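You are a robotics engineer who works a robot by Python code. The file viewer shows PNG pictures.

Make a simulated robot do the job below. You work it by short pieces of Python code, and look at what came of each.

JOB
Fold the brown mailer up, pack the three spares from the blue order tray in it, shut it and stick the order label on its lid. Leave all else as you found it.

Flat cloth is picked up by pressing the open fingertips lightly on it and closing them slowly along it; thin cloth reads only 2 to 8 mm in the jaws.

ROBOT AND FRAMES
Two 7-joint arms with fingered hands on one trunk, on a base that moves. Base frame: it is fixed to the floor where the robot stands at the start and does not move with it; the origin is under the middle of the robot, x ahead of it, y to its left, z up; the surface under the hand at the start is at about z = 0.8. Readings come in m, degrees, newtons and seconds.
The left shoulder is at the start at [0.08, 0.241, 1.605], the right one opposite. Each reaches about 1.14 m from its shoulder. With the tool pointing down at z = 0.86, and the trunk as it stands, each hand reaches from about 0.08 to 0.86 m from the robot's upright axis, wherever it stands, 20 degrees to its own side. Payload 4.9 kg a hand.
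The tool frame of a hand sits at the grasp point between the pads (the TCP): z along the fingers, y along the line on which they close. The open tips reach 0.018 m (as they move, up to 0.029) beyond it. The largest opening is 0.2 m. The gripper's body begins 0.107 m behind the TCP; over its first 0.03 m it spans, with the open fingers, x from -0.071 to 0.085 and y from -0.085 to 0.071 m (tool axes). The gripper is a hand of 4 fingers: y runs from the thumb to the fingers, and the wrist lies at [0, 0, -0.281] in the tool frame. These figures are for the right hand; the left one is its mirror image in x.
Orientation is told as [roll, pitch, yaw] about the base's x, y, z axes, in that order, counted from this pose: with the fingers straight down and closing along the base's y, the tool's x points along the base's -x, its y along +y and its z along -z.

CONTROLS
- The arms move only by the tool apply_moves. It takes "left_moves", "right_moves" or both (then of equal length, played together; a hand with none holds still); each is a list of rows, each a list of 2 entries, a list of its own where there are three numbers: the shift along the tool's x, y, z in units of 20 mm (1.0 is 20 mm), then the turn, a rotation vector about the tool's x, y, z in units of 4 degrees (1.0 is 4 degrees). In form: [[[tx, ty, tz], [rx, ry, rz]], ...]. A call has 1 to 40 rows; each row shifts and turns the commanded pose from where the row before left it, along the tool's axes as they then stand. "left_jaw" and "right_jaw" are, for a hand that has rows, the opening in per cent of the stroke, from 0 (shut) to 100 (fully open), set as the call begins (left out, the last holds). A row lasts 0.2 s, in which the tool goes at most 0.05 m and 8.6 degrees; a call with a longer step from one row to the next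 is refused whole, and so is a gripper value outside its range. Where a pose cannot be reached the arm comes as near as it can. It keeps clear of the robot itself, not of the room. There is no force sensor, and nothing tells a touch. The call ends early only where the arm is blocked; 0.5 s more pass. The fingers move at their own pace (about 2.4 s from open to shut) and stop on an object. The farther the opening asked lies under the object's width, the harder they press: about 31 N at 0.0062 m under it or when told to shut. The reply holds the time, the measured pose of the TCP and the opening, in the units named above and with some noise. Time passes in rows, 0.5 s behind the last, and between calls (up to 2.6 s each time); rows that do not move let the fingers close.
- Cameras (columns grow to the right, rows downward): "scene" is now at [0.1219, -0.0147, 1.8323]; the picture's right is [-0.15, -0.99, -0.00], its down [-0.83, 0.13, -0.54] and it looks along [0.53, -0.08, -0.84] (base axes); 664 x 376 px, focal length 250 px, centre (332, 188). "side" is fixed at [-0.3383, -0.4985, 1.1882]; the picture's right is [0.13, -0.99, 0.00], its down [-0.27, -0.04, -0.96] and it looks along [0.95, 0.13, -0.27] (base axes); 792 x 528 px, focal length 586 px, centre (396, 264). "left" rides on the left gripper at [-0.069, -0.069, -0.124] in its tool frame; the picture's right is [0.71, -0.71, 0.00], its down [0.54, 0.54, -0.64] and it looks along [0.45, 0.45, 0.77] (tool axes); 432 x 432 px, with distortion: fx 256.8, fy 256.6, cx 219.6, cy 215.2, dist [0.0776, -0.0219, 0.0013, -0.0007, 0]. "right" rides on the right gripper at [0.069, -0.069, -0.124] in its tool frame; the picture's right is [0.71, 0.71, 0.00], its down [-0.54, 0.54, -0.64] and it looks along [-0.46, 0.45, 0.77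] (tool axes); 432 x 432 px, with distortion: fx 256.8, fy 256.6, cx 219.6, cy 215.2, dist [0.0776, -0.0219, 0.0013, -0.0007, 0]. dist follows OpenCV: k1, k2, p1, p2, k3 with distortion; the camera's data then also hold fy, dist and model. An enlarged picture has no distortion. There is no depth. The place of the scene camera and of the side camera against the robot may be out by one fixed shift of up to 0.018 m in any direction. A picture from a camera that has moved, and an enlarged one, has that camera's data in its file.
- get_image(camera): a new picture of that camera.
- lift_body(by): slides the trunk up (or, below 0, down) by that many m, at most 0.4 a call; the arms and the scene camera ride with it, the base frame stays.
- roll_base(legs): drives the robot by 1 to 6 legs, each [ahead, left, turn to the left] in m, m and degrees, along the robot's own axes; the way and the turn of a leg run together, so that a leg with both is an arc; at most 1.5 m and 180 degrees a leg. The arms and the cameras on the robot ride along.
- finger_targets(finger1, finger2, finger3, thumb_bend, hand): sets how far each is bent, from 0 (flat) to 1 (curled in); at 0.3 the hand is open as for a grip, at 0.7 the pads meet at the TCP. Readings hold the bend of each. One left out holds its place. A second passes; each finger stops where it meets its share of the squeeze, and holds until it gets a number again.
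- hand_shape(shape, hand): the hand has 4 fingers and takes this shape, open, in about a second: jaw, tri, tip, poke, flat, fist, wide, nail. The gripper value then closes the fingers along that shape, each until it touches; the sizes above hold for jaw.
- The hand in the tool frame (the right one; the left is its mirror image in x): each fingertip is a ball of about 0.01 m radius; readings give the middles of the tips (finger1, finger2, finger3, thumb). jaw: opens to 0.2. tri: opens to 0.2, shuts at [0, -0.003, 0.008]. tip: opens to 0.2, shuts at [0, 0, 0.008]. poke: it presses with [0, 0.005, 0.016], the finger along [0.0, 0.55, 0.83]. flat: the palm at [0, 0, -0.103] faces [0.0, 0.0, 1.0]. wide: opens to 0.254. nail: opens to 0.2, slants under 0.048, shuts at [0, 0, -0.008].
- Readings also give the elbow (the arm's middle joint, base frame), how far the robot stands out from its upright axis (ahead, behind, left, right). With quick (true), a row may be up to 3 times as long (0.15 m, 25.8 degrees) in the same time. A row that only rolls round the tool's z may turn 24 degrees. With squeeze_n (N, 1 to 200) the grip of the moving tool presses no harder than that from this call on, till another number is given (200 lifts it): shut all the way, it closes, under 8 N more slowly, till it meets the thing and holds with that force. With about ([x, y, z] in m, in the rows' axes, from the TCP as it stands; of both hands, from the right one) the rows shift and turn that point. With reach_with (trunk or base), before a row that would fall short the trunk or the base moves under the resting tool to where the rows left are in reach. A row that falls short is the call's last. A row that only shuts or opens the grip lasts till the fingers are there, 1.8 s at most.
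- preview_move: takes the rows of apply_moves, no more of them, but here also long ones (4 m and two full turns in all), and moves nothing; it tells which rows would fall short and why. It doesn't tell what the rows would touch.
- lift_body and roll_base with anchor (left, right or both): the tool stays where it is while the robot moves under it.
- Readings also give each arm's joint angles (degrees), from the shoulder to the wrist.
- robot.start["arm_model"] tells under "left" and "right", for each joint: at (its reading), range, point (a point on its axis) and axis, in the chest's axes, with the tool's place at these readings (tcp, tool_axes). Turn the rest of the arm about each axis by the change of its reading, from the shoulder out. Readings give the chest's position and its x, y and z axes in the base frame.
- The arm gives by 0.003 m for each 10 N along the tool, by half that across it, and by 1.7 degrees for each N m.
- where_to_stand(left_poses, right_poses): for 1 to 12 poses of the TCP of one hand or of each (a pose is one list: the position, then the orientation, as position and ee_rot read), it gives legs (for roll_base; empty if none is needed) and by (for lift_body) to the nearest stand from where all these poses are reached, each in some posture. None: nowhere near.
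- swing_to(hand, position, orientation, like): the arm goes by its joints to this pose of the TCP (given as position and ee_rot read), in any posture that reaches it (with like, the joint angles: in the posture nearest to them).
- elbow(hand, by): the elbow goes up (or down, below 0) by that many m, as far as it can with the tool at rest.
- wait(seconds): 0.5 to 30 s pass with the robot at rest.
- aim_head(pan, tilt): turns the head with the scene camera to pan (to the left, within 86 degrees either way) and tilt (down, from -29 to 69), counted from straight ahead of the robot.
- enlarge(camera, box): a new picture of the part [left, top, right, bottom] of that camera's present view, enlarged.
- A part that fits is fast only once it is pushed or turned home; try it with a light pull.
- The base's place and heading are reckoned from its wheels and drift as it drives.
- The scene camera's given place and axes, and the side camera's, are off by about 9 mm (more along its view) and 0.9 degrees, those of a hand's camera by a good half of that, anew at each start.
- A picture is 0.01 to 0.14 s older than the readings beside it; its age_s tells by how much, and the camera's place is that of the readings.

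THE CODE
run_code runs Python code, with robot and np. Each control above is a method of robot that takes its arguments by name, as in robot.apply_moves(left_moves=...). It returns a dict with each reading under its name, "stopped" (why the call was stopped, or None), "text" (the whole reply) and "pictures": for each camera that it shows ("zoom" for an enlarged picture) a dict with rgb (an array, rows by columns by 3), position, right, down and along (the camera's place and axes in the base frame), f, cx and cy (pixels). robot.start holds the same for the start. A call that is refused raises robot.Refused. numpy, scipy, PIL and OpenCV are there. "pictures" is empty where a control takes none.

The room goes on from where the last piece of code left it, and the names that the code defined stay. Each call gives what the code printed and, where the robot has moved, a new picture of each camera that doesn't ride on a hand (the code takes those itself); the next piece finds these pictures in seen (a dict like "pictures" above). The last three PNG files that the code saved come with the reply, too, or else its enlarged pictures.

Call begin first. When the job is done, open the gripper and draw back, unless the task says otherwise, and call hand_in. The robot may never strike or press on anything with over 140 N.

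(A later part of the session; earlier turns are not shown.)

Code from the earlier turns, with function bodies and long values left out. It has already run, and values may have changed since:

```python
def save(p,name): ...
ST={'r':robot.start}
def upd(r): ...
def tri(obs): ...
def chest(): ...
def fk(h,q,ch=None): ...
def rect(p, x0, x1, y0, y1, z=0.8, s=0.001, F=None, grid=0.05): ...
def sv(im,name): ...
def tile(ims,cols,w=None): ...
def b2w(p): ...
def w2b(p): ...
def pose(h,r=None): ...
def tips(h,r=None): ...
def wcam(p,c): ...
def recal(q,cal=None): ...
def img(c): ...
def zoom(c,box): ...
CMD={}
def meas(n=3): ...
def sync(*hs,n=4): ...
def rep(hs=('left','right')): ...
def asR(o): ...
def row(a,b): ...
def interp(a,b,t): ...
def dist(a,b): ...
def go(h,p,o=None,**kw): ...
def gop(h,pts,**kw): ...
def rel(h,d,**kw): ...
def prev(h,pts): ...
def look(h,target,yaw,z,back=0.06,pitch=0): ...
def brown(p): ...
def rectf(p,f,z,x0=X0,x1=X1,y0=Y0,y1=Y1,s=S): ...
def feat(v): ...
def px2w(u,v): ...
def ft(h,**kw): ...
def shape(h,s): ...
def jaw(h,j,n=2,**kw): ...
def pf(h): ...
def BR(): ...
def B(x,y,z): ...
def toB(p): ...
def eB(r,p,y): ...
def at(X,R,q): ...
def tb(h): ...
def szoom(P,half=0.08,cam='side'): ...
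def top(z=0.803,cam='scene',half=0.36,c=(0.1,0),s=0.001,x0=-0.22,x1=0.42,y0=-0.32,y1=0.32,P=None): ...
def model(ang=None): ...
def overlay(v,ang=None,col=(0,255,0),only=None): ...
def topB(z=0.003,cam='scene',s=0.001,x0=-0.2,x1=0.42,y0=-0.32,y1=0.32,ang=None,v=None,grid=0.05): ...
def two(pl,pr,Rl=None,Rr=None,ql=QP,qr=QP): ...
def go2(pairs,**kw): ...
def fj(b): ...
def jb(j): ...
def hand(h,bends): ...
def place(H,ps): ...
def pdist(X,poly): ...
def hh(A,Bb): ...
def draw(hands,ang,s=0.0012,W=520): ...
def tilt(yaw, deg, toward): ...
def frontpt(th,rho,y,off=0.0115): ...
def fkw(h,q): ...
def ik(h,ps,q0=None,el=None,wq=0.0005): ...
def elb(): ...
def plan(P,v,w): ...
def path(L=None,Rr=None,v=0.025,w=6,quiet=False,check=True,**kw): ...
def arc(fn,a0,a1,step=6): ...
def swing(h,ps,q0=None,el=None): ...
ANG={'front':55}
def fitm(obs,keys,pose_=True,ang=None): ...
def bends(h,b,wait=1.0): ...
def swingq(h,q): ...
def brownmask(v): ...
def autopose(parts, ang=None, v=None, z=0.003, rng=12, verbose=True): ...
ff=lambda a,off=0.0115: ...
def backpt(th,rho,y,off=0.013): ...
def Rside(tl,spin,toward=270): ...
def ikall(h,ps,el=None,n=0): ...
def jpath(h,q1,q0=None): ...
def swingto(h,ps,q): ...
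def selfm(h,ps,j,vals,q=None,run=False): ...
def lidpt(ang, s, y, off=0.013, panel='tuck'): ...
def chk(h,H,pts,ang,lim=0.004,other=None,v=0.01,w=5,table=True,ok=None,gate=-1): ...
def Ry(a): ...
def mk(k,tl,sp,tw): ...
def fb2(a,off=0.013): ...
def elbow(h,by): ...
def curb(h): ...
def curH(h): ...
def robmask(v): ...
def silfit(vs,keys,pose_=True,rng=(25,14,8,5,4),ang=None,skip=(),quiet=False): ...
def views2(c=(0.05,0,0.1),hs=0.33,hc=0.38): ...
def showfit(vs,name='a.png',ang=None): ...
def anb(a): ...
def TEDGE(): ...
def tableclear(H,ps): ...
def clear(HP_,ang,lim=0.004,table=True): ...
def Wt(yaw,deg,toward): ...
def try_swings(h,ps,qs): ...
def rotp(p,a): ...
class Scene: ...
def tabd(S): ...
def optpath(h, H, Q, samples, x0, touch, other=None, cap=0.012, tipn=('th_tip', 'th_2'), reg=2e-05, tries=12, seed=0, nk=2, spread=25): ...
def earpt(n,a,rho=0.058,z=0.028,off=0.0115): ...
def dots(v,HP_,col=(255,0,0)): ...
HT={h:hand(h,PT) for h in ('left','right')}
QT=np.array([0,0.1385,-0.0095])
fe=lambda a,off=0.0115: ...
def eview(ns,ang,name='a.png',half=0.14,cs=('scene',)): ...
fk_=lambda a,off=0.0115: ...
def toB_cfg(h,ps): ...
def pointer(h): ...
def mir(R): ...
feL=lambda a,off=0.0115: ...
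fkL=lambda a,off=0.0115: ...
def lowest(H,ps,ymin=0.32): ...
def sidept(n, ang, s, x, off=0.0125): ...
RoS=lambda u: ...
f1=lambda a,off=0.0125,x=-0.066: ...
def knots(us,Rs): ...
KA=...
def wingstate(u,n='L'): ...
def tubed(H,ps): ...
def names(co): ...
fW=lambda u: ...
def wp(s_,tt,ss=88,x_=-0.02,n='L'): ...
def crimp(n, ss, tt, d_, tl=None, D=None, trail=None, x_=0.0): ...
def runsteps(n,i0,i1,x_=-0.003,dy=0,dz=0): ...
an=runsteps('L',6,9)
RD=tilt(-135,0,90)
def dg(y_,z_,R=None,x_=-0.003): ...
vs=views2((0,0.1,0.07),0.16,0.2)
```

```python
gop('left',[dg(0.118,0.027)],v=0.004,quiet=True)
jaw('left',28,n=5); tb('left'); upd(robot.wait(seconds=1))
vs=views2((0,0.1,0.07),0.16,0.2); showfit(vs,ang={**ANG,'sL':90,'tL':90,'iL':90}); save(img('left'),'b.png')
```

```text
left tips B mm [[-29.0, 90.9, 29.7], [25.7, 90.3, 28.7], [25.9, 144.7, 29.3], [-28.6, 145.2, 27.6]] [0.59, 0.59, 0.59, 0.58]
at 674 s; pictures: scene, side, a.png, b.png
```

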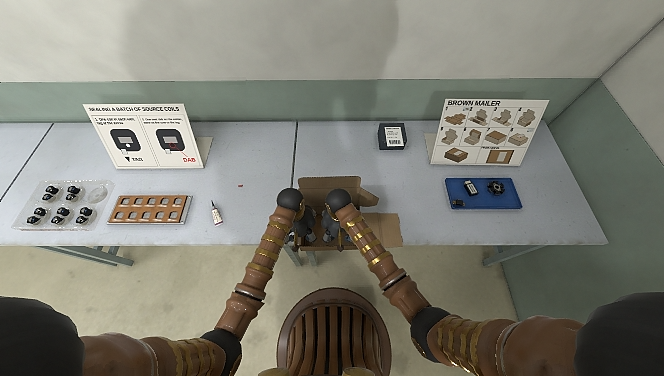

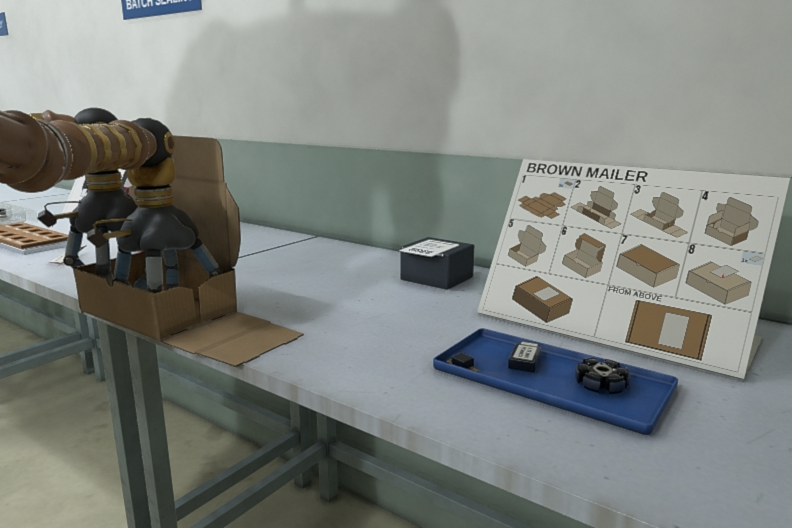

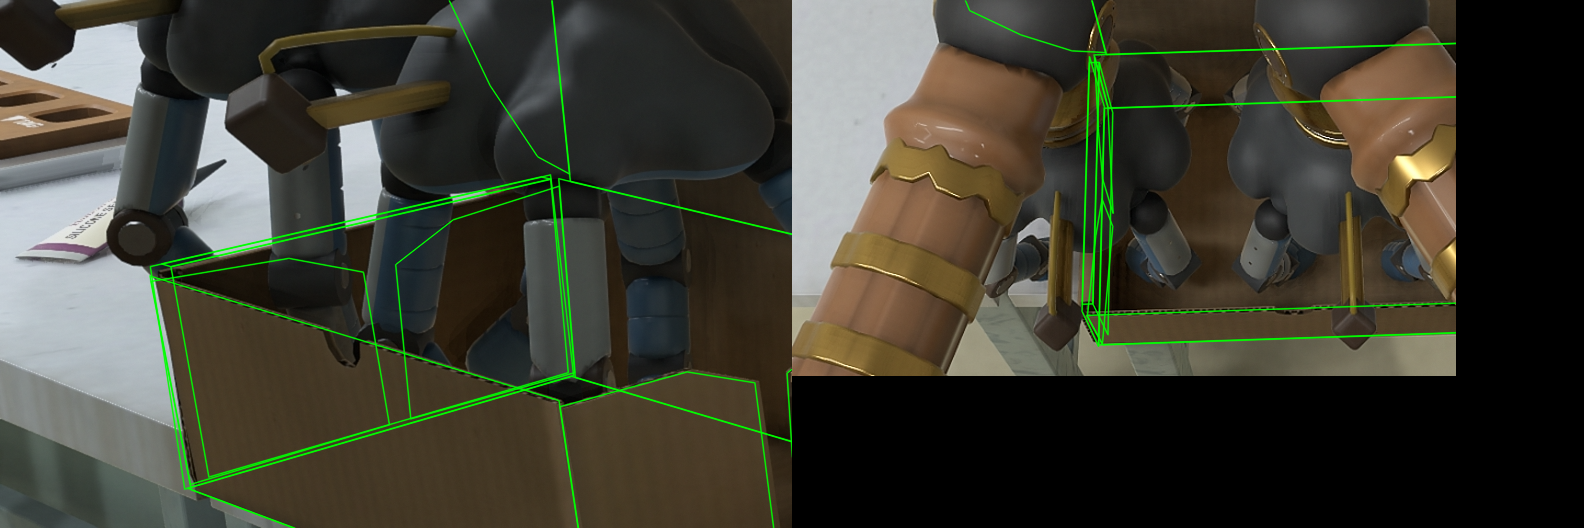

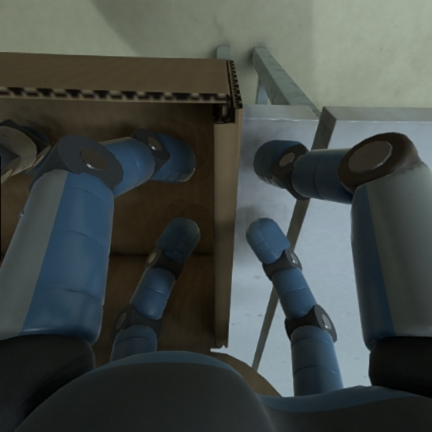

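```python
ANG.update(sL=90,tL=90,iL=90)
gop('left',[dg(0.118,0.11),dg(0.16,0.15,x_=-0.02)],v=0.015,quiet=True)
pR,RR_=CMD['right']
gop('right',[(pR+[0,0,0.012],RR_)],v=0.004,quiet=True)
pts=[(pR+[0,0,0.125],RR_),(B(-0.04,-0.05,0.15),RR_),(B(-0.06,-0.30,0.15),RR_)]
chk('right',hand('right',curb('right')),pts,ANG,other=curH('left'),ok=())
gop('right',pts,v=0.02)
vs=views2(); ANG.update(back=89.5); silfit(vs,['back','lid','fR']); showfit(vs)
save(szoom(B(0,0.06,0.03),0.13,'scene'),'b.png')
```

```text
chk {} (65, 'f2_1', 'f2_1')
right p [-0.1544 -0.3065  0.9462] e [ -0.1   0.  -44.5] err mm [ 1.  -1.8 -3.8] deg [-0.1  0.1  0.1] w 0.0462 q [-29.6, -19.1, 29.6, 120.6, 9.6, -103.7, -42.9]
fit o [-0.0959 -0.0052] yaw -0.03 {'front': 88, 'back': 88.1, 'lid': 1.1, 'fR': 26.7, 'eFR': 94, 'eBR': 94, 'eFL': 94, 'eBL': 94, 'sL': 90, 'tL': 90, 'iL': 90} n 221 med px 0.5
at 683 s; pictures: scene, side, a.png, b.png
```

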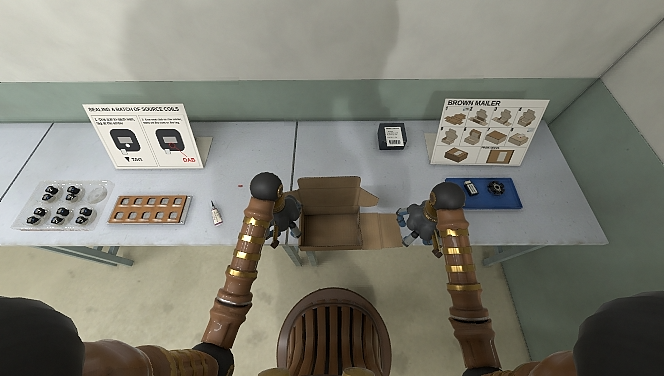

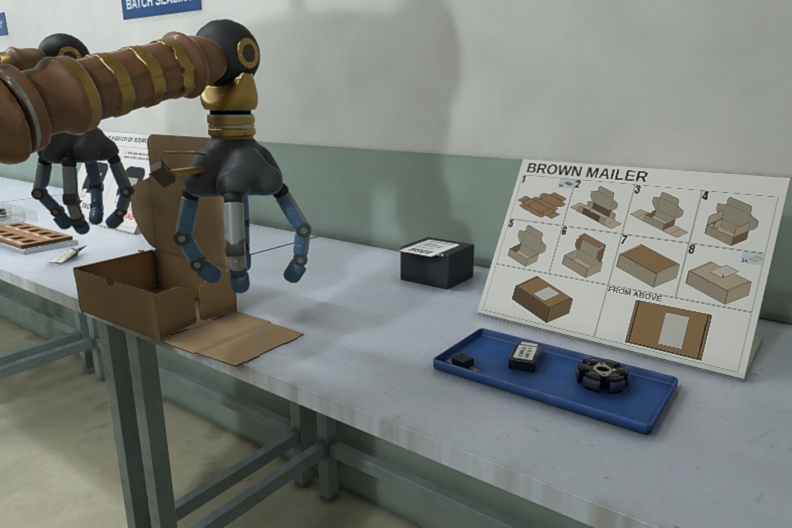

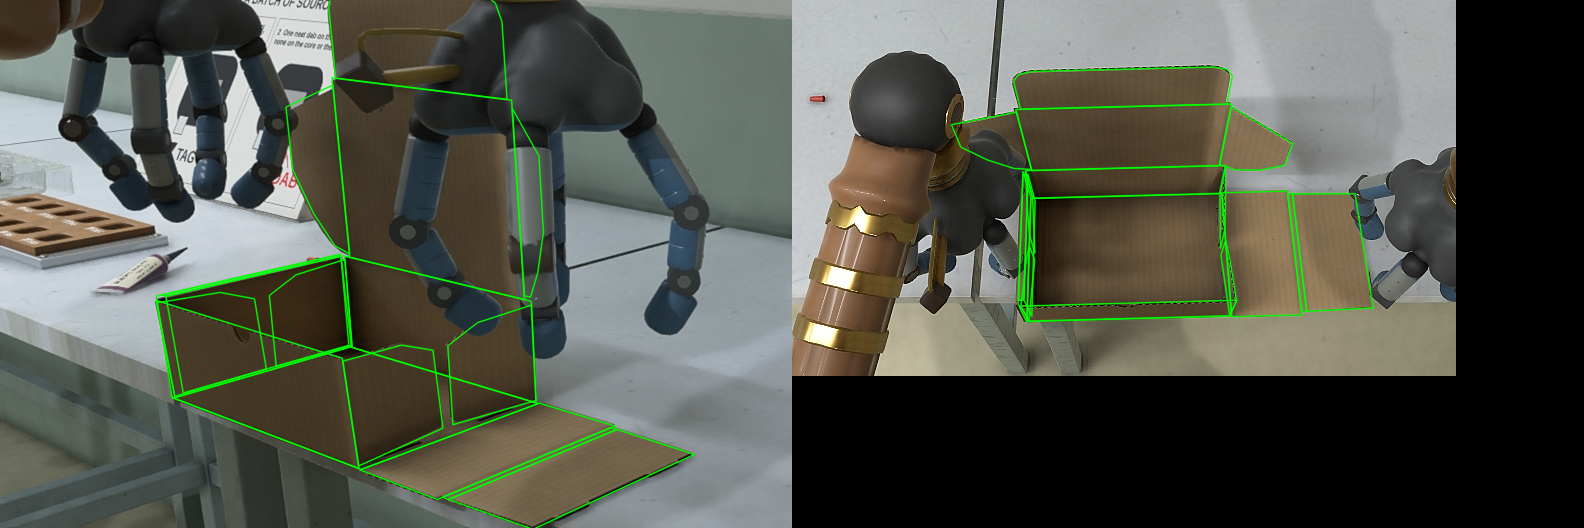

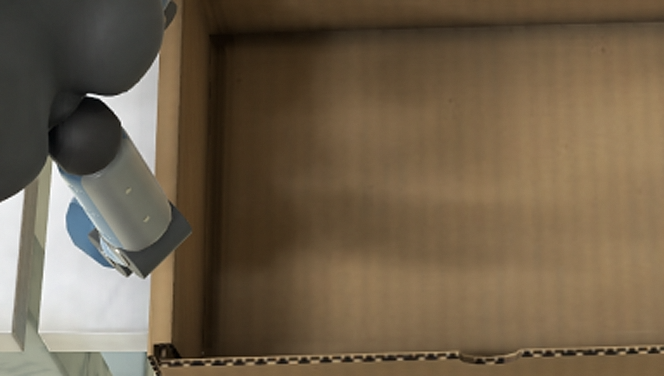

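```python
bends('left',[0.58,0.56,0.56,0.58]); HLh=hand('left',[0.58,0.56,0.56,0.58])
pts=[dg(0.04,0.15,x_=-0.02),dg(0.04,0.12,x_=-0.004),dg(0.04,0.02,x_=-0.004)]
chk('left',HLh,pts,ANG,other=curH('right'),lim=0.008,ok=())
gop('left',pts,v=0.02); gop('left',[dg(0.04,0.004,x_=-0.004)],v=0.004); tb('left')
pointer('right')
def flappt(n,ang,s_,w_,off):
    # point on lid flap n: s_ along the blank, w_ from its hinge; off>0 outside, <0 inside
    P=model(ang)['f'+n]; sy=-1 if n=='R' else 1
    e1=(P[5]-P[0]); e1/=np.linalg.norm(e1); e2=P[4]-P[0]-((P[4]-P[0])@e1)*e1; e2/=np.linalg.norm(e2); nn=np.cross(e1,e2)*sy
    return B(*(P[0]+(s_-0.161)*e1+w_*e2-off*nn))
Rp=tilt(-80,30,200); PL=curH('left')
for a in (27,10,-10,-20):
    an={**ANG,'fR':a}; P=flappt('R',an,0.24,0.055,-0.0115); ps=at(P,Rp,QT); H_=place(HT['right'],ps); q,d,el=ik('right',ps)
    print(a,toB(P).round(3),clear(H_,an,0.01),hh(H_,PL),q.round(0),np.round(d,3))
```

```text
fingers [0.57, 0.56, 0.56, 0.57] [[-0.0413, 0.0002, 0.0083], [0.0002, 0.0455, 0.0079], [0.0438, 0.0003, 0.0081], [-0.0002, -0.0413, 0.0089]] 0.0444
chk {'f3_1/eBL': 6, 'f3_1/tL': 4, 'th_1/tL': 7, 'f3_1/iL': 4, 'th_1/iL': 7, 'f1_tip/floor': 7, 'f2_tip/floor': 7, 'f3_tip/floor': 7, 'th_tip/floor': 7, 'f3_0/tL': 6, 'f3_0/iL': 6} (207, 'f2_1', 'f2_1')
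left p [-0.0982  0.032   0.8284] e [   0.1    0.  -134.7] err mm [ 1.6 -2.8  0.4] deg [-0.1 -0.1 -0.1] w 0.0444 q [-27.3, -4.4, -0.5, 93.8, 0.0, -89.3, -15.9]
left p [-0.0978  0.0319  0.8218] e [   0.1    0.  -134.7] err mm [ 2.  -2.9  9.8] deg [-0.1 -0.1 -0.1] w 0.0441 q [-27.2, -3.9, -0.5, 92.2, 0.0, -88.2, -15.9]
left tips B mm [[-32.0, 8.3, 13.9], [29.7, 6.1, 13.9], [28.4, 69.3, 13.7], [-33.2, 66.9, 13.4]] [0.57, 0.56, 0.56, 0.57]
fingers [0.75, 0.11, 0.75, 0.96] [[0.0337, 0.0, -0.0395], [-0.0005, 0.1376, -0.0092], [-0.035, -0.0002, -0.0386], [0.0004, 0.0305, -0.0381]] 0.0308
27 [ 0.046 -0.154  0.165] {'f2_2/fR': 3, 'f2_tip/fR': 0} (84, 'f1_1', 'palm') [-10. -35.   1. 119.   8. -55.  -5.] [0. 0.]
10 [ 0.06  -0.162  0.165] {'f2_2/fR': 4, 'f2_tip/fR': 0} (83, 'f1_1', 'palm') [-11. -33.   3. 118.   9. -56.  -5.] [0. 0.]
-10 [ 0.079 -0.166  0.164] {'f2_2/fR': 4, 'f2_tip/fR': 0} (78, 'f1_1', 'palm') [-13. -31.   5. 117.  10. -57.  -5.] [0. 0.]
-20 [ 0.089 -0.166  0.164] {'f2_2/fR': 4, 'f2_tip/fR': 0} (74, 'f1_1', 'palm') [-14. -29.   5. 116.  10. -58.  -4.] [0. 0.]
at 701 s; pictures: scene, side
```

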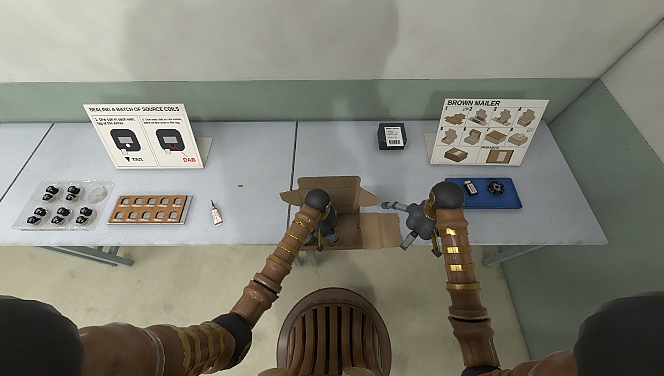

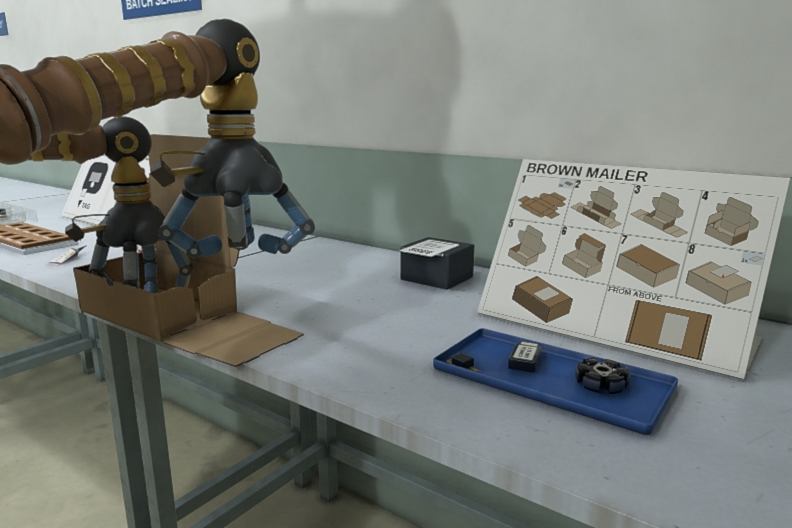

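```python
pts=[at(B(0.0,-0.19,0.17),Rp,QT),at(B(0.03,-0.156,0.165),Rp,QT)]
chk('right',HT['right'],pts,ANG,other=PL,ok=())
gop('right',pts,quiet=True)
gop('right',[at(B(0.06,-0.161,0.165),Rp,QT),at(B(0.10,-0.164,0.163),Rp,QT)],v=0.008); tb('right')
vs=views2(); A1={**ANG,'fR':-10,'lid':-6}; silfit(vs,['lid','fR'],pose_=False,ang=A1); showfit(vs,'a.png',A1)
gop('right',[at(B(0.03,-0.17,0.165),Rp,QT),at(B(-0.02,-0.22,0.15),Rp,QT)],v=0.015)
vs=views2(); ANG['fR']=10; silfit(vs,['lid','fR'],pose_=False); showfit(vs,'b.png')
```

```text
chk {} (96, 'f1_1', 'palm')
right p [-0.1107 -0.1852  0.8843] e [ 29.8   5.1 -78.6] err mm [-0.   0.2 -2.3] deg [ 0.2 -0.2  0.1] w 0.031 q [-9.4, -28.3, 2.8, 115.1, 9.9, -57.6, -7.0]
right tips B mm [[-40.1, -154.0, 121.4], [101.1, -163.9, 162.2], [-26.3, -220.9, 114.5], [-6.6, -182.3, 132.4]] [0.75, 0.0, 0.75, 0.95]
fit o [-0.0959 -0.0052] yaw -0.03 {'front': 88, 'back': 88.1, 'lid': -11.0, 'fR': -15.3, 'eFR': 94, 'eBR': 94, 'eFL': 94, 'eBL': 94, 'sL': 90, 'tL': 90, 'iL': 90} n 197 med px 0.6
right p [-0.2314 -0.2422  0.8717] e [ 29.8   5.2 -78.6] err mm [-0.6 -0.9 -1.9] deg [ 0.2 -0.1  0.1] w 0.031 q [-12.1, -44.1, 9.0, 119.3, 18.2, -47.3, -12.9]
fit o [-0.0959 -0.0052] yaw -0.03 {'front': 88, 'back': 88.1, 'lid': -7.0, 'fR': -5.1, 'eFR': 94, 'eBR': 94, 'eFL': 94, 'eBL': 94, 'sL': 90, 'tL': 90, 'iL': 90} n 175 med px 0.6
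at 709 s; pictures: scene, side, a.png, b.png
```

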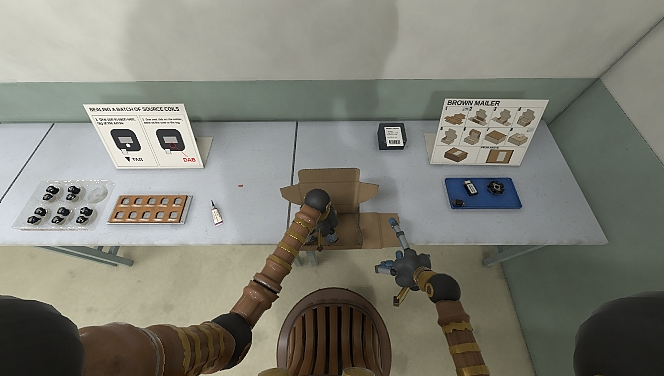

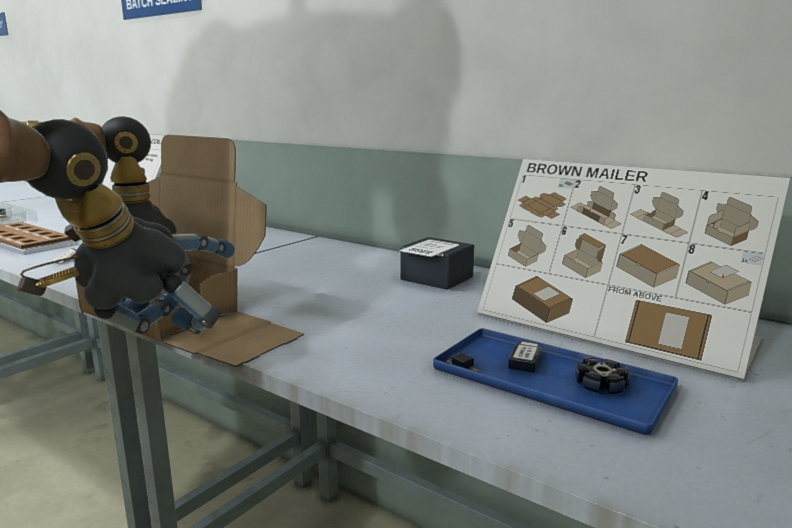

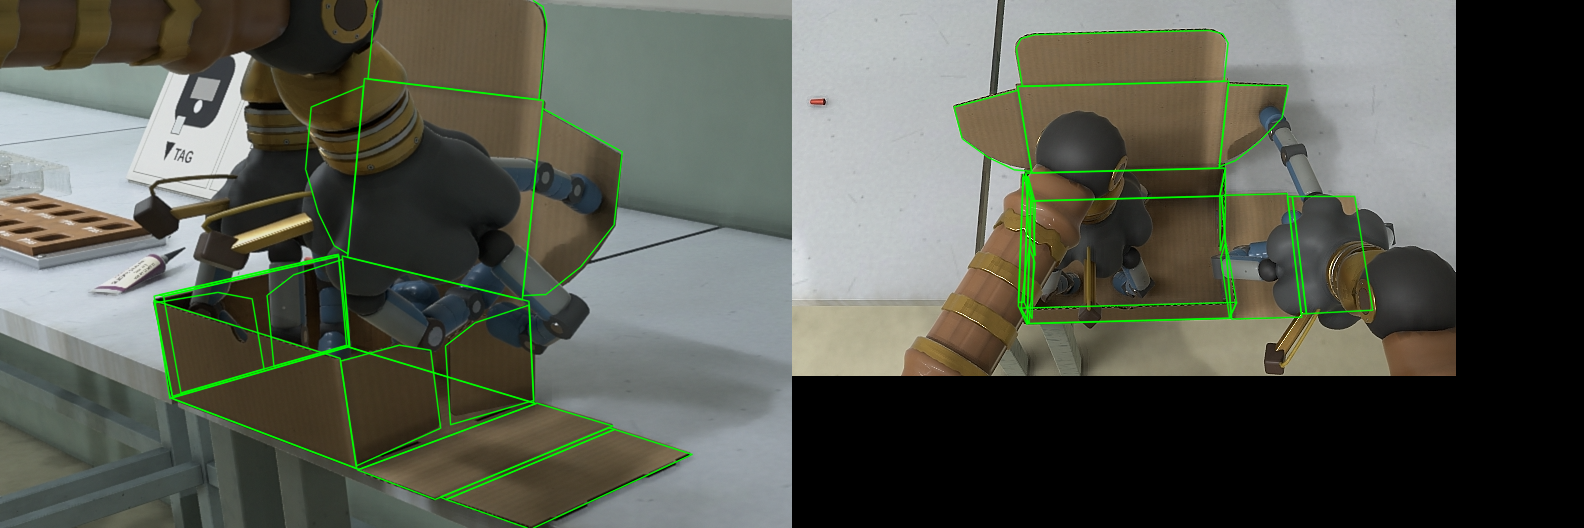

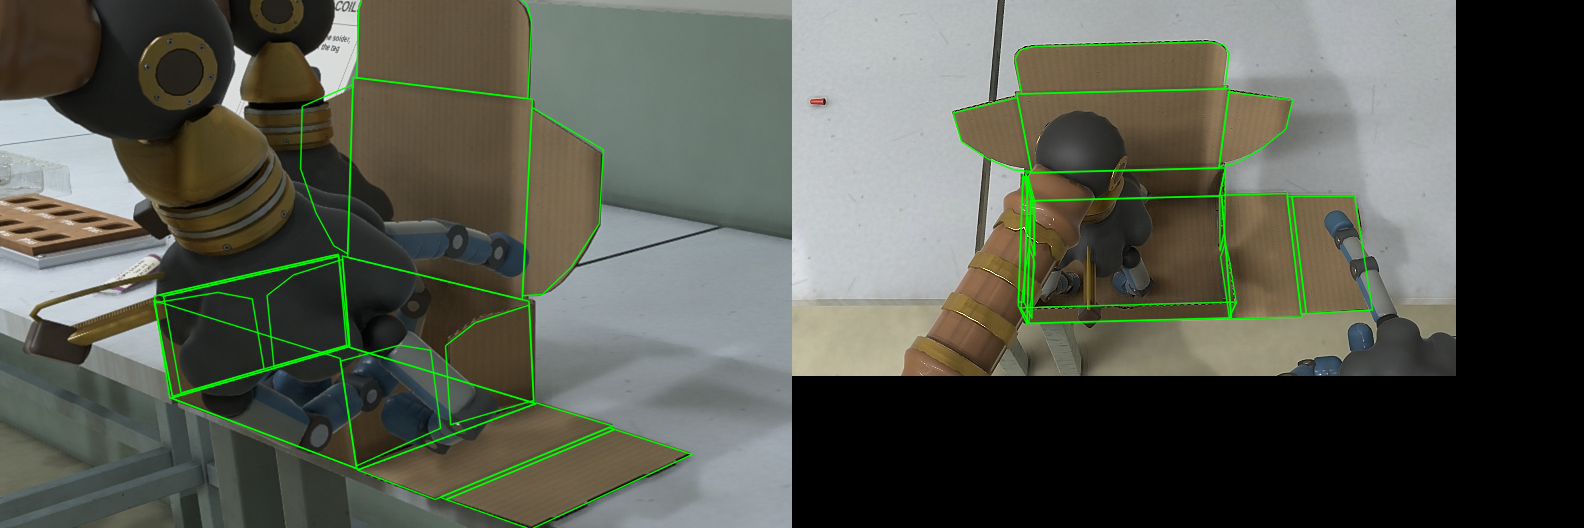

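```python
RoR=knots([0,15,45,75,100,130],[tilt(-55,48,210),tilt(-55,45,210),tilt(-35,25,230),tilt(-20,8,240),tilt(-15,8,90),tilt(-15,18,90)])
KA[:3,4]=[-0.068,-0.060,-0.05]
PL=curH('left')
for u in range(0,131,10):
    an,P=wingstate(u,'R'); ps=at(P,RoR(u),QT); H_=place(HT['right'],ps)
    q,d,el=ik('right',ps)
    print(u,toB(P).round(3),clear(H_,an,0.006),hh(H_,PL),'L:',{k:v for k,v in clear(PL,an,0.01).items() if k[-1]=='R'},q.round(0),np.round(d,3))
Rs_=RoR(0)
pts=[at(B(-0.13,-0.245,0.10),CMD['right'][1],QT),at(B(-0.13,-0.245,0.05),Rs_,QT),at(B(-0.10,-0.245,-0.018),Rs_,QT)]
chk('right',HT['right'],pts,ANG,lim=0.01,other=PL,ok=())
gop('right',pts); tb('right')
v=szoom(B(-0.08,-0.24,0),0.1); v2=szoom(B(-0.06,-0.22,0),0.12,'scene'); sv(tile([overlay(v,ANG),overlay(v2,ANG)],2),'a.png')
```

```text
0 [-0.068 -0.245 -0.011] {'f2_2/iR': -4, 'f2_tip/iR': 0, 'f2_2/table': 4, 'f2_tip/table': -1} (219, 'f2_tip', 'f1_1') L: {} [-63. -39.  20.  68.  13.  16.   2.] [0. 0.]
10 [-0.064 -0.246  0.014] {'f2_1/iR': 4, 'f2_2/iR': -6, 'f2_tip/iR': 0, 'f2_tip/table': 5} (213, 'f2_tip', 'f1_1') L: {} [   1.  -28.   21.   77.   76.  -44. -110.] [0. 0.]
20 [-0.06  -0.241  0.038] {'f2_1/iR': 0, 'f2_2/iR': -5, 'f2_tip/iR': 0} (204, 'f2_tip', 'f1_1') L: {} [-17. -35.  24.  86.  70. -37. -92.] [0. 0.]
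30 [-0.055 -0.233  0.062] {'f2_1/iR': -2, 'f2_2/iR': -4, 'f2_tip/iR': 0} (193, 'f2_tip', 'f1_1') L: {} [-68. -53.  24.  95.  39. -14. -23.] [0. 0.]
40 [-0.05  -0.219  0.084] {'f2_1/iR': 3, 'f2_2/iR': -1, 'f2_tip/iR': 0} (180, 'f2_tip', 'f1_1') L: {} [-45. -44.  32. 103.  47. -45. -55.] [0. 0.]
50 [-0.043 -0.2    0.104] {'f2_2/iR': 1, 'f2_tip/iR': 1} (164, 'f2_tip', 'f1_1') L: {} [-45. -41.  35. 109.  39. -59. -54.] [0. 0.]
60 [-0.035 -0.177  0.12 ] {'f2_2/iR': 3, 'f2_tip/iR': 1} (145, 'f2_tip', 'f1_0') L: {} [-44. -36.  35. 114.  32. -72. -55.] [0. 0.]
70 [-0.028 -0.15   0.13 ] {'f2_2/iR': 4, 'f2_tip/iR': 1} (116, 'f2_tip', 'palm') L: {} [-39. -29.  33. 116.  23. -85. -59.] [0. 0.]
80 [-0.023 -0.12   0.134] {'f2_2/iR': 6, 'f2_tip/iR': 1} (86, 'f2_tip', 'palm') L: {} [-33. -23.  26. 118.  13. -94. -61.] [0. 0.]
90 [-0.02  -0.093  0.13 ] {'f2_tip/iR': 1} (59, 'f2_2', 'palm') L: {} [-30. -19.  18. 118.   4. -99. -61.] [0. 0.]
100 [-0.02  -0.08   0.123] {'f2_tip/iR': 1} (46, 'f2_2', 'palm') L: {} [ -29.  -16.   13.  117.   -4. -104.  -61.] [0. 0.]
110 [-0.02  -0.074  0.115] {'f2_tip/iR': 1} (40, 'f2_2', 'palm') L: {} [ -29.  -15.   10.  116.   -8. -105.  -59.] [0. 0.]
120 [-0.02  -0.07   0.107] {'f2_tip/iR': 1} (37, 'f2_2', 'palm') L: {} [ -29.  -14.    8.  115.  -12. -106.  -57.] [0. 0.]
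130 [-0.02  -0.069  0.099] {'f2_tip/iR': 1} (37, 'f2_2', 'palm') L: {} [ -29.  -13.    6.  113.  -16. -107.  -56.] [0. 0.]
chk {} (176, 'f1_1', 'f1_1')
right p [-0.2636 -0.302   0.6715] e [ 48.1  -3.7 -56.6] err mm [ 0.2  1.2 -1.6] deg [ 0.1 -0.2  0.1] w 0.0309 q [-67.2, -41.3, 13.6, 66.6, 36.9, 21.2, -15.6]
right tips B mm [[-211.6, -283.6, -104.4], [-98.9, -243.8, -15.9], [-173.3, -340.6, -100.7], [-176.2, -298.4, -80.5]] [0.75, 0.0, 0.75, 0.95]
at 712 s; pictures: scene, side, a.png
```

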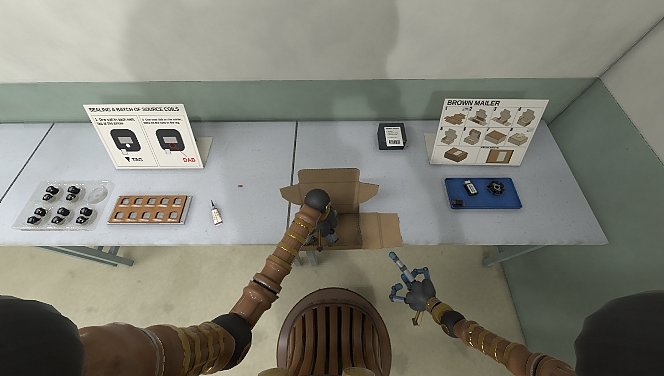

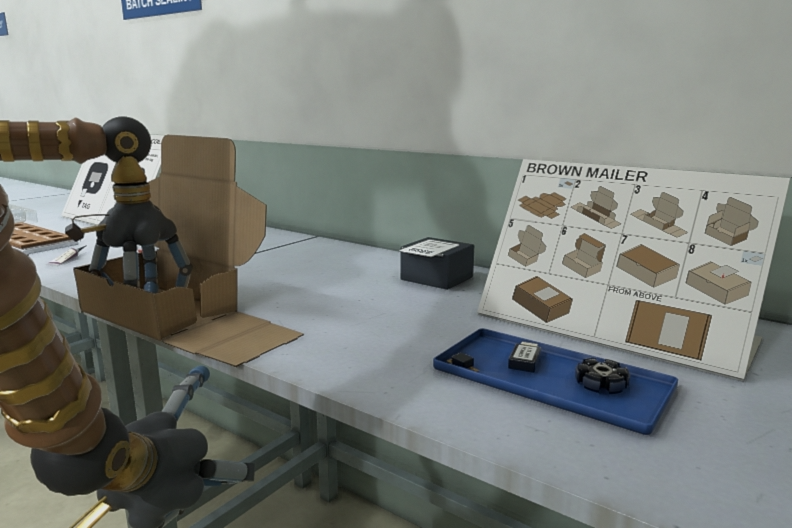

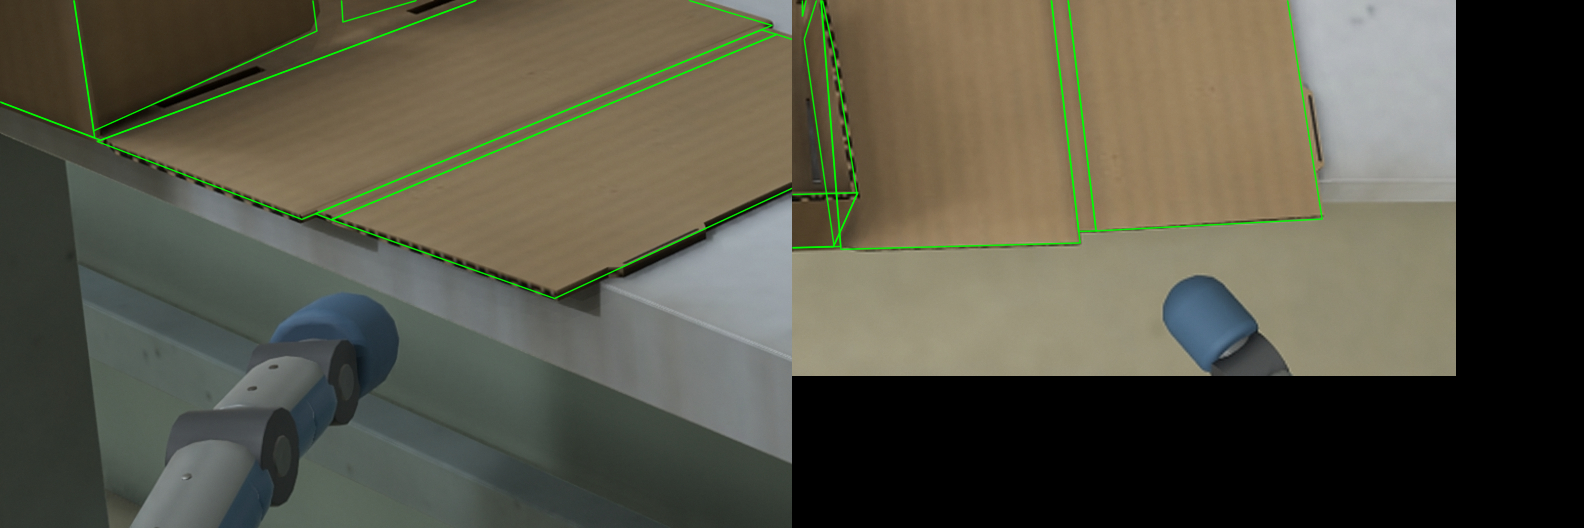

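```python
KA[0,4]=-0.071
fR_=lambda u:at(wingstate(u,'R')[1],RoR(u),QT)
gop('right',[at(B(-0.071,-0.245,-0.018),RoR(0),QT)],v=0.008); tb('right')
gop('right',[at(B(-0.071,-0.245,0.0),RoR(4),QT),at(B(-0.067,-0.246,0.012),RoR(9),QT)],v=0.005,w=4)
save(overlay(szoom(B(-0.06,-0.22,0.02),0.1),wingstate(10,'R')[0]),'b.png')
gop('right',arc(fR_,12,40,4),v=0.01,w=4); tb('right')
vs=views2((0,-0.12,0.05),0.22,0.28); showfit(vs,ang=wingstate(40,'R')[0])
```

```text
right p [-0.2345 -0.3041  0.6698] e [ 47.9  -3.8 -56.6] err mm [ 0.3 -0.9 -3.3] deg [-0.1 -0.1  0.1] w 0.0309 q [-70.1, -40.3, 16.7, 66.1, 36.7, 19.5, -14.2]
right tips B mm [[-182.4, -285.6, -106.0], [-69.6, -245.5, -17.9], [-144.2, -342.5, -102.2], [-147.0, -300.3, -82.2]] [0.75, 0.0, 0.75, 0.96]
right p [-0.2337 -0.3079  0.7047] e [ 46.3  -3.4 -56.6] err mm [ 0.  -2.  -1.1] deg [ 0.3 -0.1 -0. ] w 0.0309 q [-66.4, -44.5, 17.6, 75.8, 36.6, 12.0, -16.2]
Traceback (most recent call last):
  File "code119", line 5, in <module>
    save(overlay(szoom(B(-0.06,-0.22,0.02),0.1),wingstate(10,'R')[0]),'b.png')
    ~~~~^^^^^^^^^^^^^^^^^^^^^^^^^^^^^^^^^^^^^^^^^^^^^^^^^^^^^^^^^^^^^^^^^^^^^^
  File "code1", line 6, in save
    Image.fromarray(np.asarray(p['rgb']).astype('uint8')).save(name)
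                               ~^^^^^^^
IndexError: only integers, slices (`:`), ellipsis (`...`), numpy.newaxis (`None`) and integer or boolean arrays are valid indices
at 715 s; pictures: scene, side, 924_zoom.png
```

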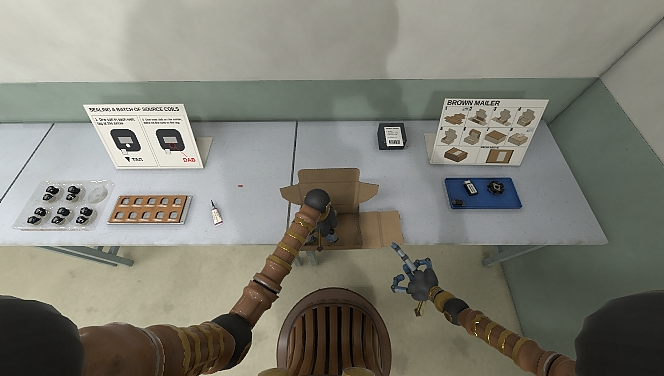

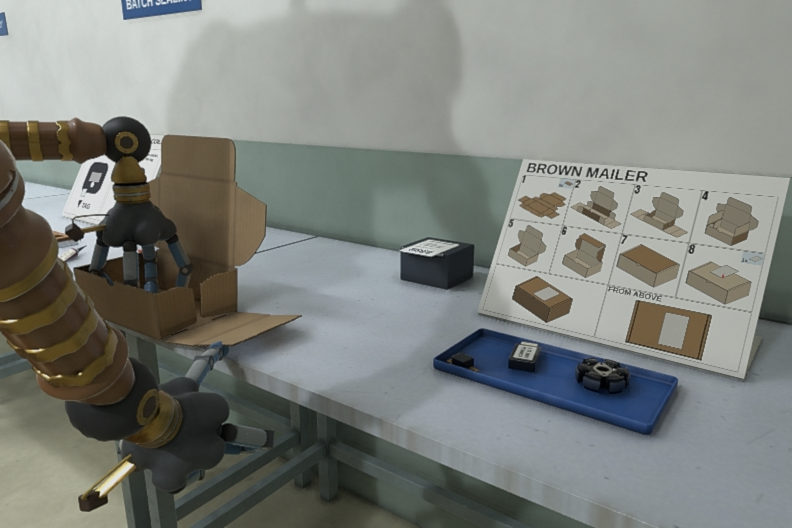

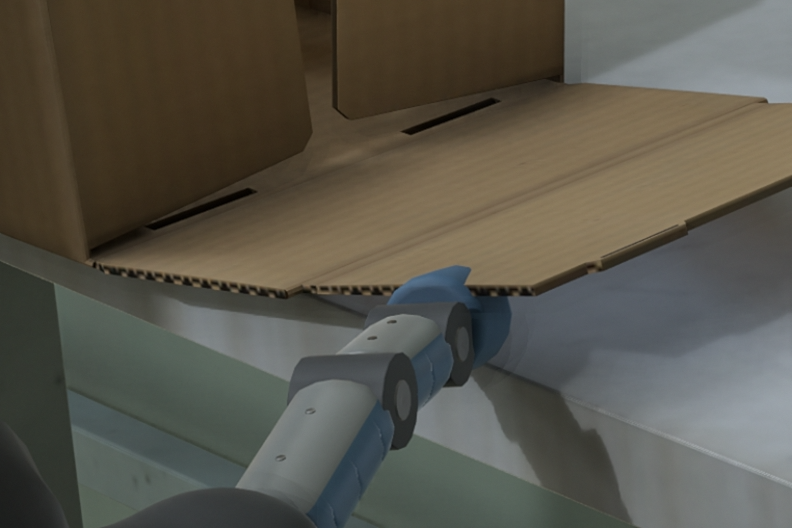

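```python
gop('right',arc(fR_,12,40,4),v=0.01,w=4); tb('right')
vs=views2((0,-0.12,0.05),0.22,0.28); showfit(vs,ang=wingstate(40,'R')[0])
eview(['eFR','eBR'],ANG,'b.png',half=0.13)
```

```text
right p [-0.2178 -0.32    0.8093] e [ 28.1  -2.8 -39.1] err mm [-0.8 -2.  -0.9] deg [-0.   0.1 -0.2] w 0.0309 q [-72.6, -56.7, 27.8, 103.7, 37.4, -26.1, -20.8]
right tips B mm [[-160.9, -307.0, 42.5], [-47.9, -221.2, 84.7], [-107.5, -350.1, 44.9], [-118.2, -306.2, 57.2]] [0.75, 0.0, 0.75, 0.95]
at 719 s; pictures: scene, side, a.png, b.png
```

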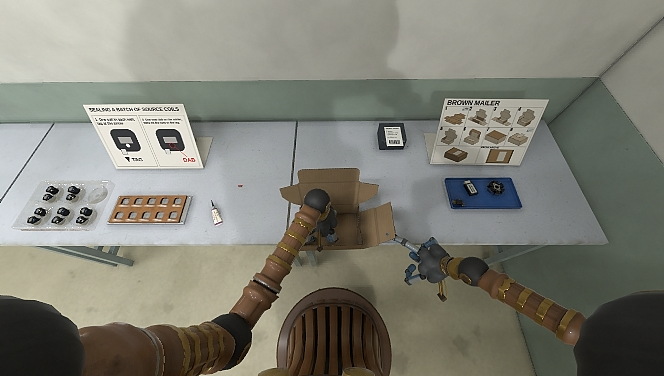

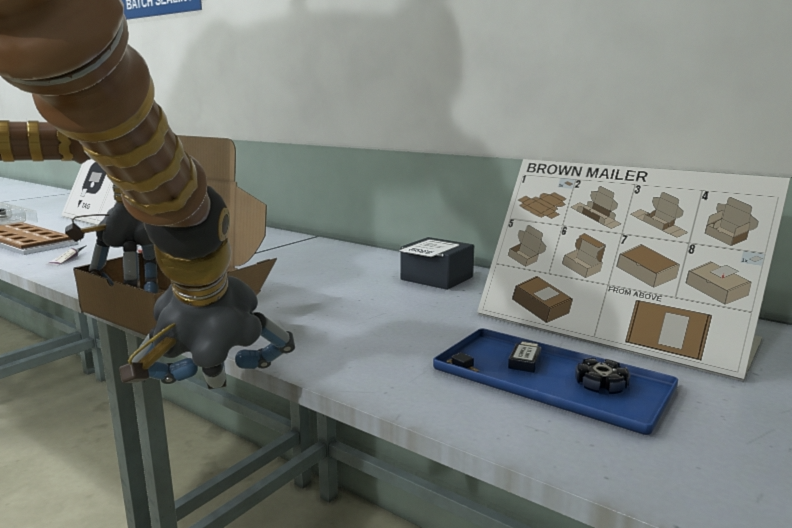

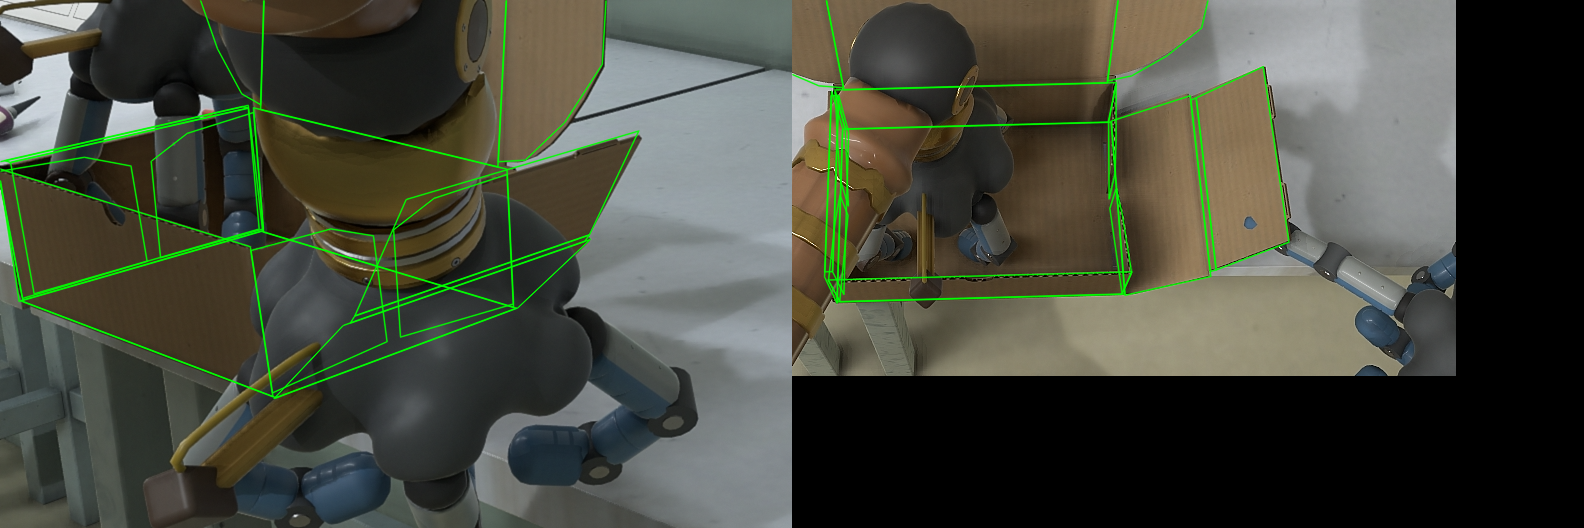

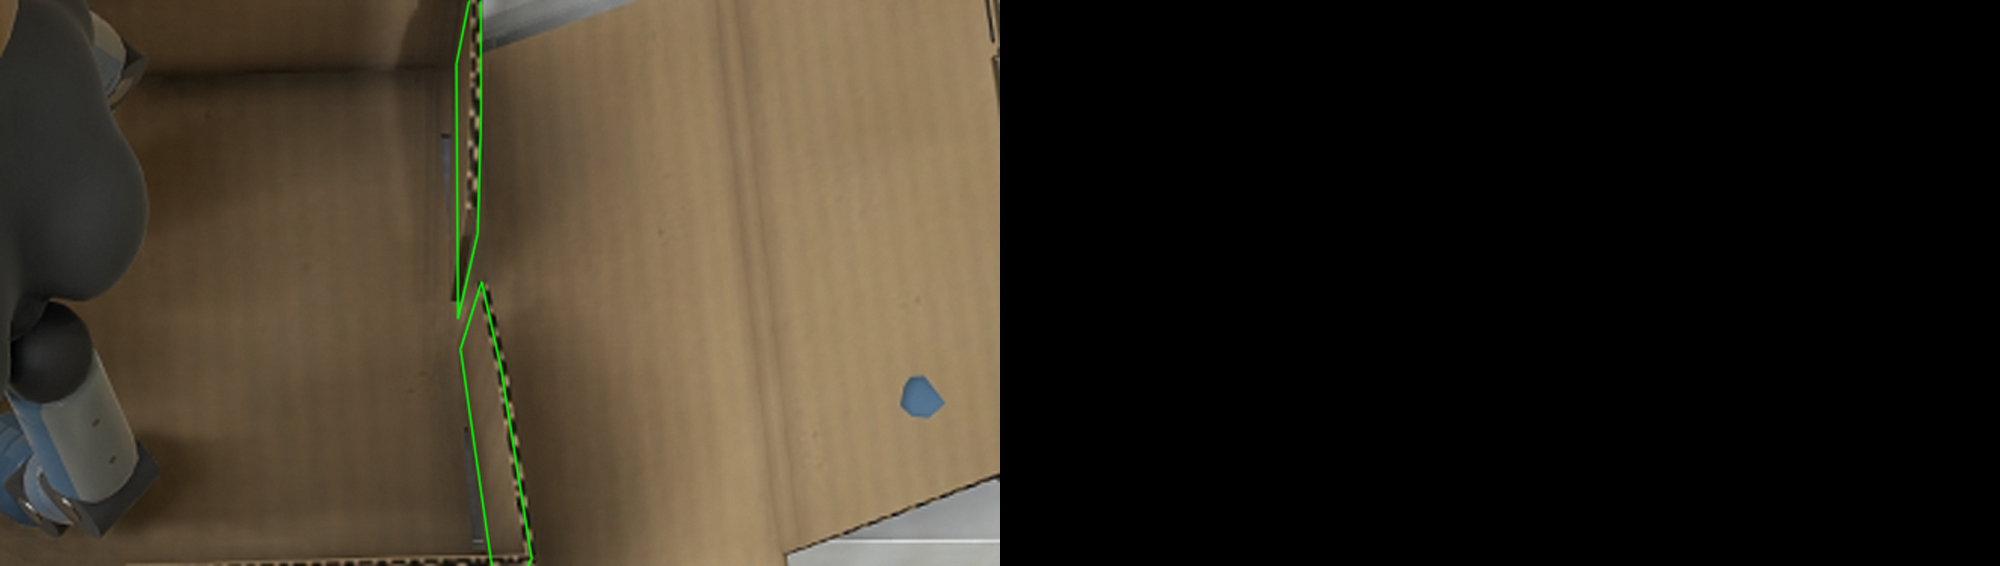

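```python
print(b2w(ST['r']['right_elbow']).round(2))
gop('right',arc(fR_,40,88,4),v=0.01,w=4)
vs=views2((0,-0.1,0.07),0.2,0.24); showfit(vs,'b.png',ang=wingstate(88,'R')[0])
gop('right',arc(fR_,88,130,4),v=0.01,w=4); tb('right'); tb('left'); rep(('left',))
vs=views2((0,-0.1,0.07),0.2,0.2); showfit(vs,ang=wingstate(130,'R')[0]); print(b2w(ST['r']['right_elbow']).round(2))
```

```text
[-0.57 -0.59  1.33]
right p [-0.1559 -0.2341  0.9219] e [ -0.   -1.5 -17.7] err mm [ 1.2 -0.8 -0.1] deg [ 0.3  0.3 -0.3] w 0.031 q [-90.8, -42.6, 47.7, 118.6, 28.6, -86.7, -23.0]
right p [-0.1501 -0.205   0.9306] e [-16.9  -4.6 -14.4] err mm [ 1.7 -0.9 -0.7] deg [ 0.5 -0.1 -0. ] w 0.031 q [-90.3, -24.8, 48.3, 114.4, 5.5, -109.2, -31.9]
right tips B mm [[-86.8, -179.6, 165.6], [-14.4, -65.7, 99.6], [-20.5, -197.1, 170.3], [-46.7, -160.2, 158.1]] [0.75, 0.0, 0.75, 0.94]
left tips B mm [[-32.1, 7.2, 12.7], [29.4, 5.5, 12.8], [28.7, 68.3, 12.7], [-32.3, 66.6, 13.6]] [0.57, 0.56, 0.56, 0.58]
left p [-0.0981  0.0316  0.8223] e [   0.1    0.1 -134.7] err mm [ 1.7 -3.2 10.3] deg [ 0.  -0.1 -0.1] w 0.0442 q [-27.3, -4.0, -0.6, 92.3, -0.1, -88.2, -15.8]
[-0.45 -0.41  1.19]
at 727 s; pictures: scene, side, b.png, a.png
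```

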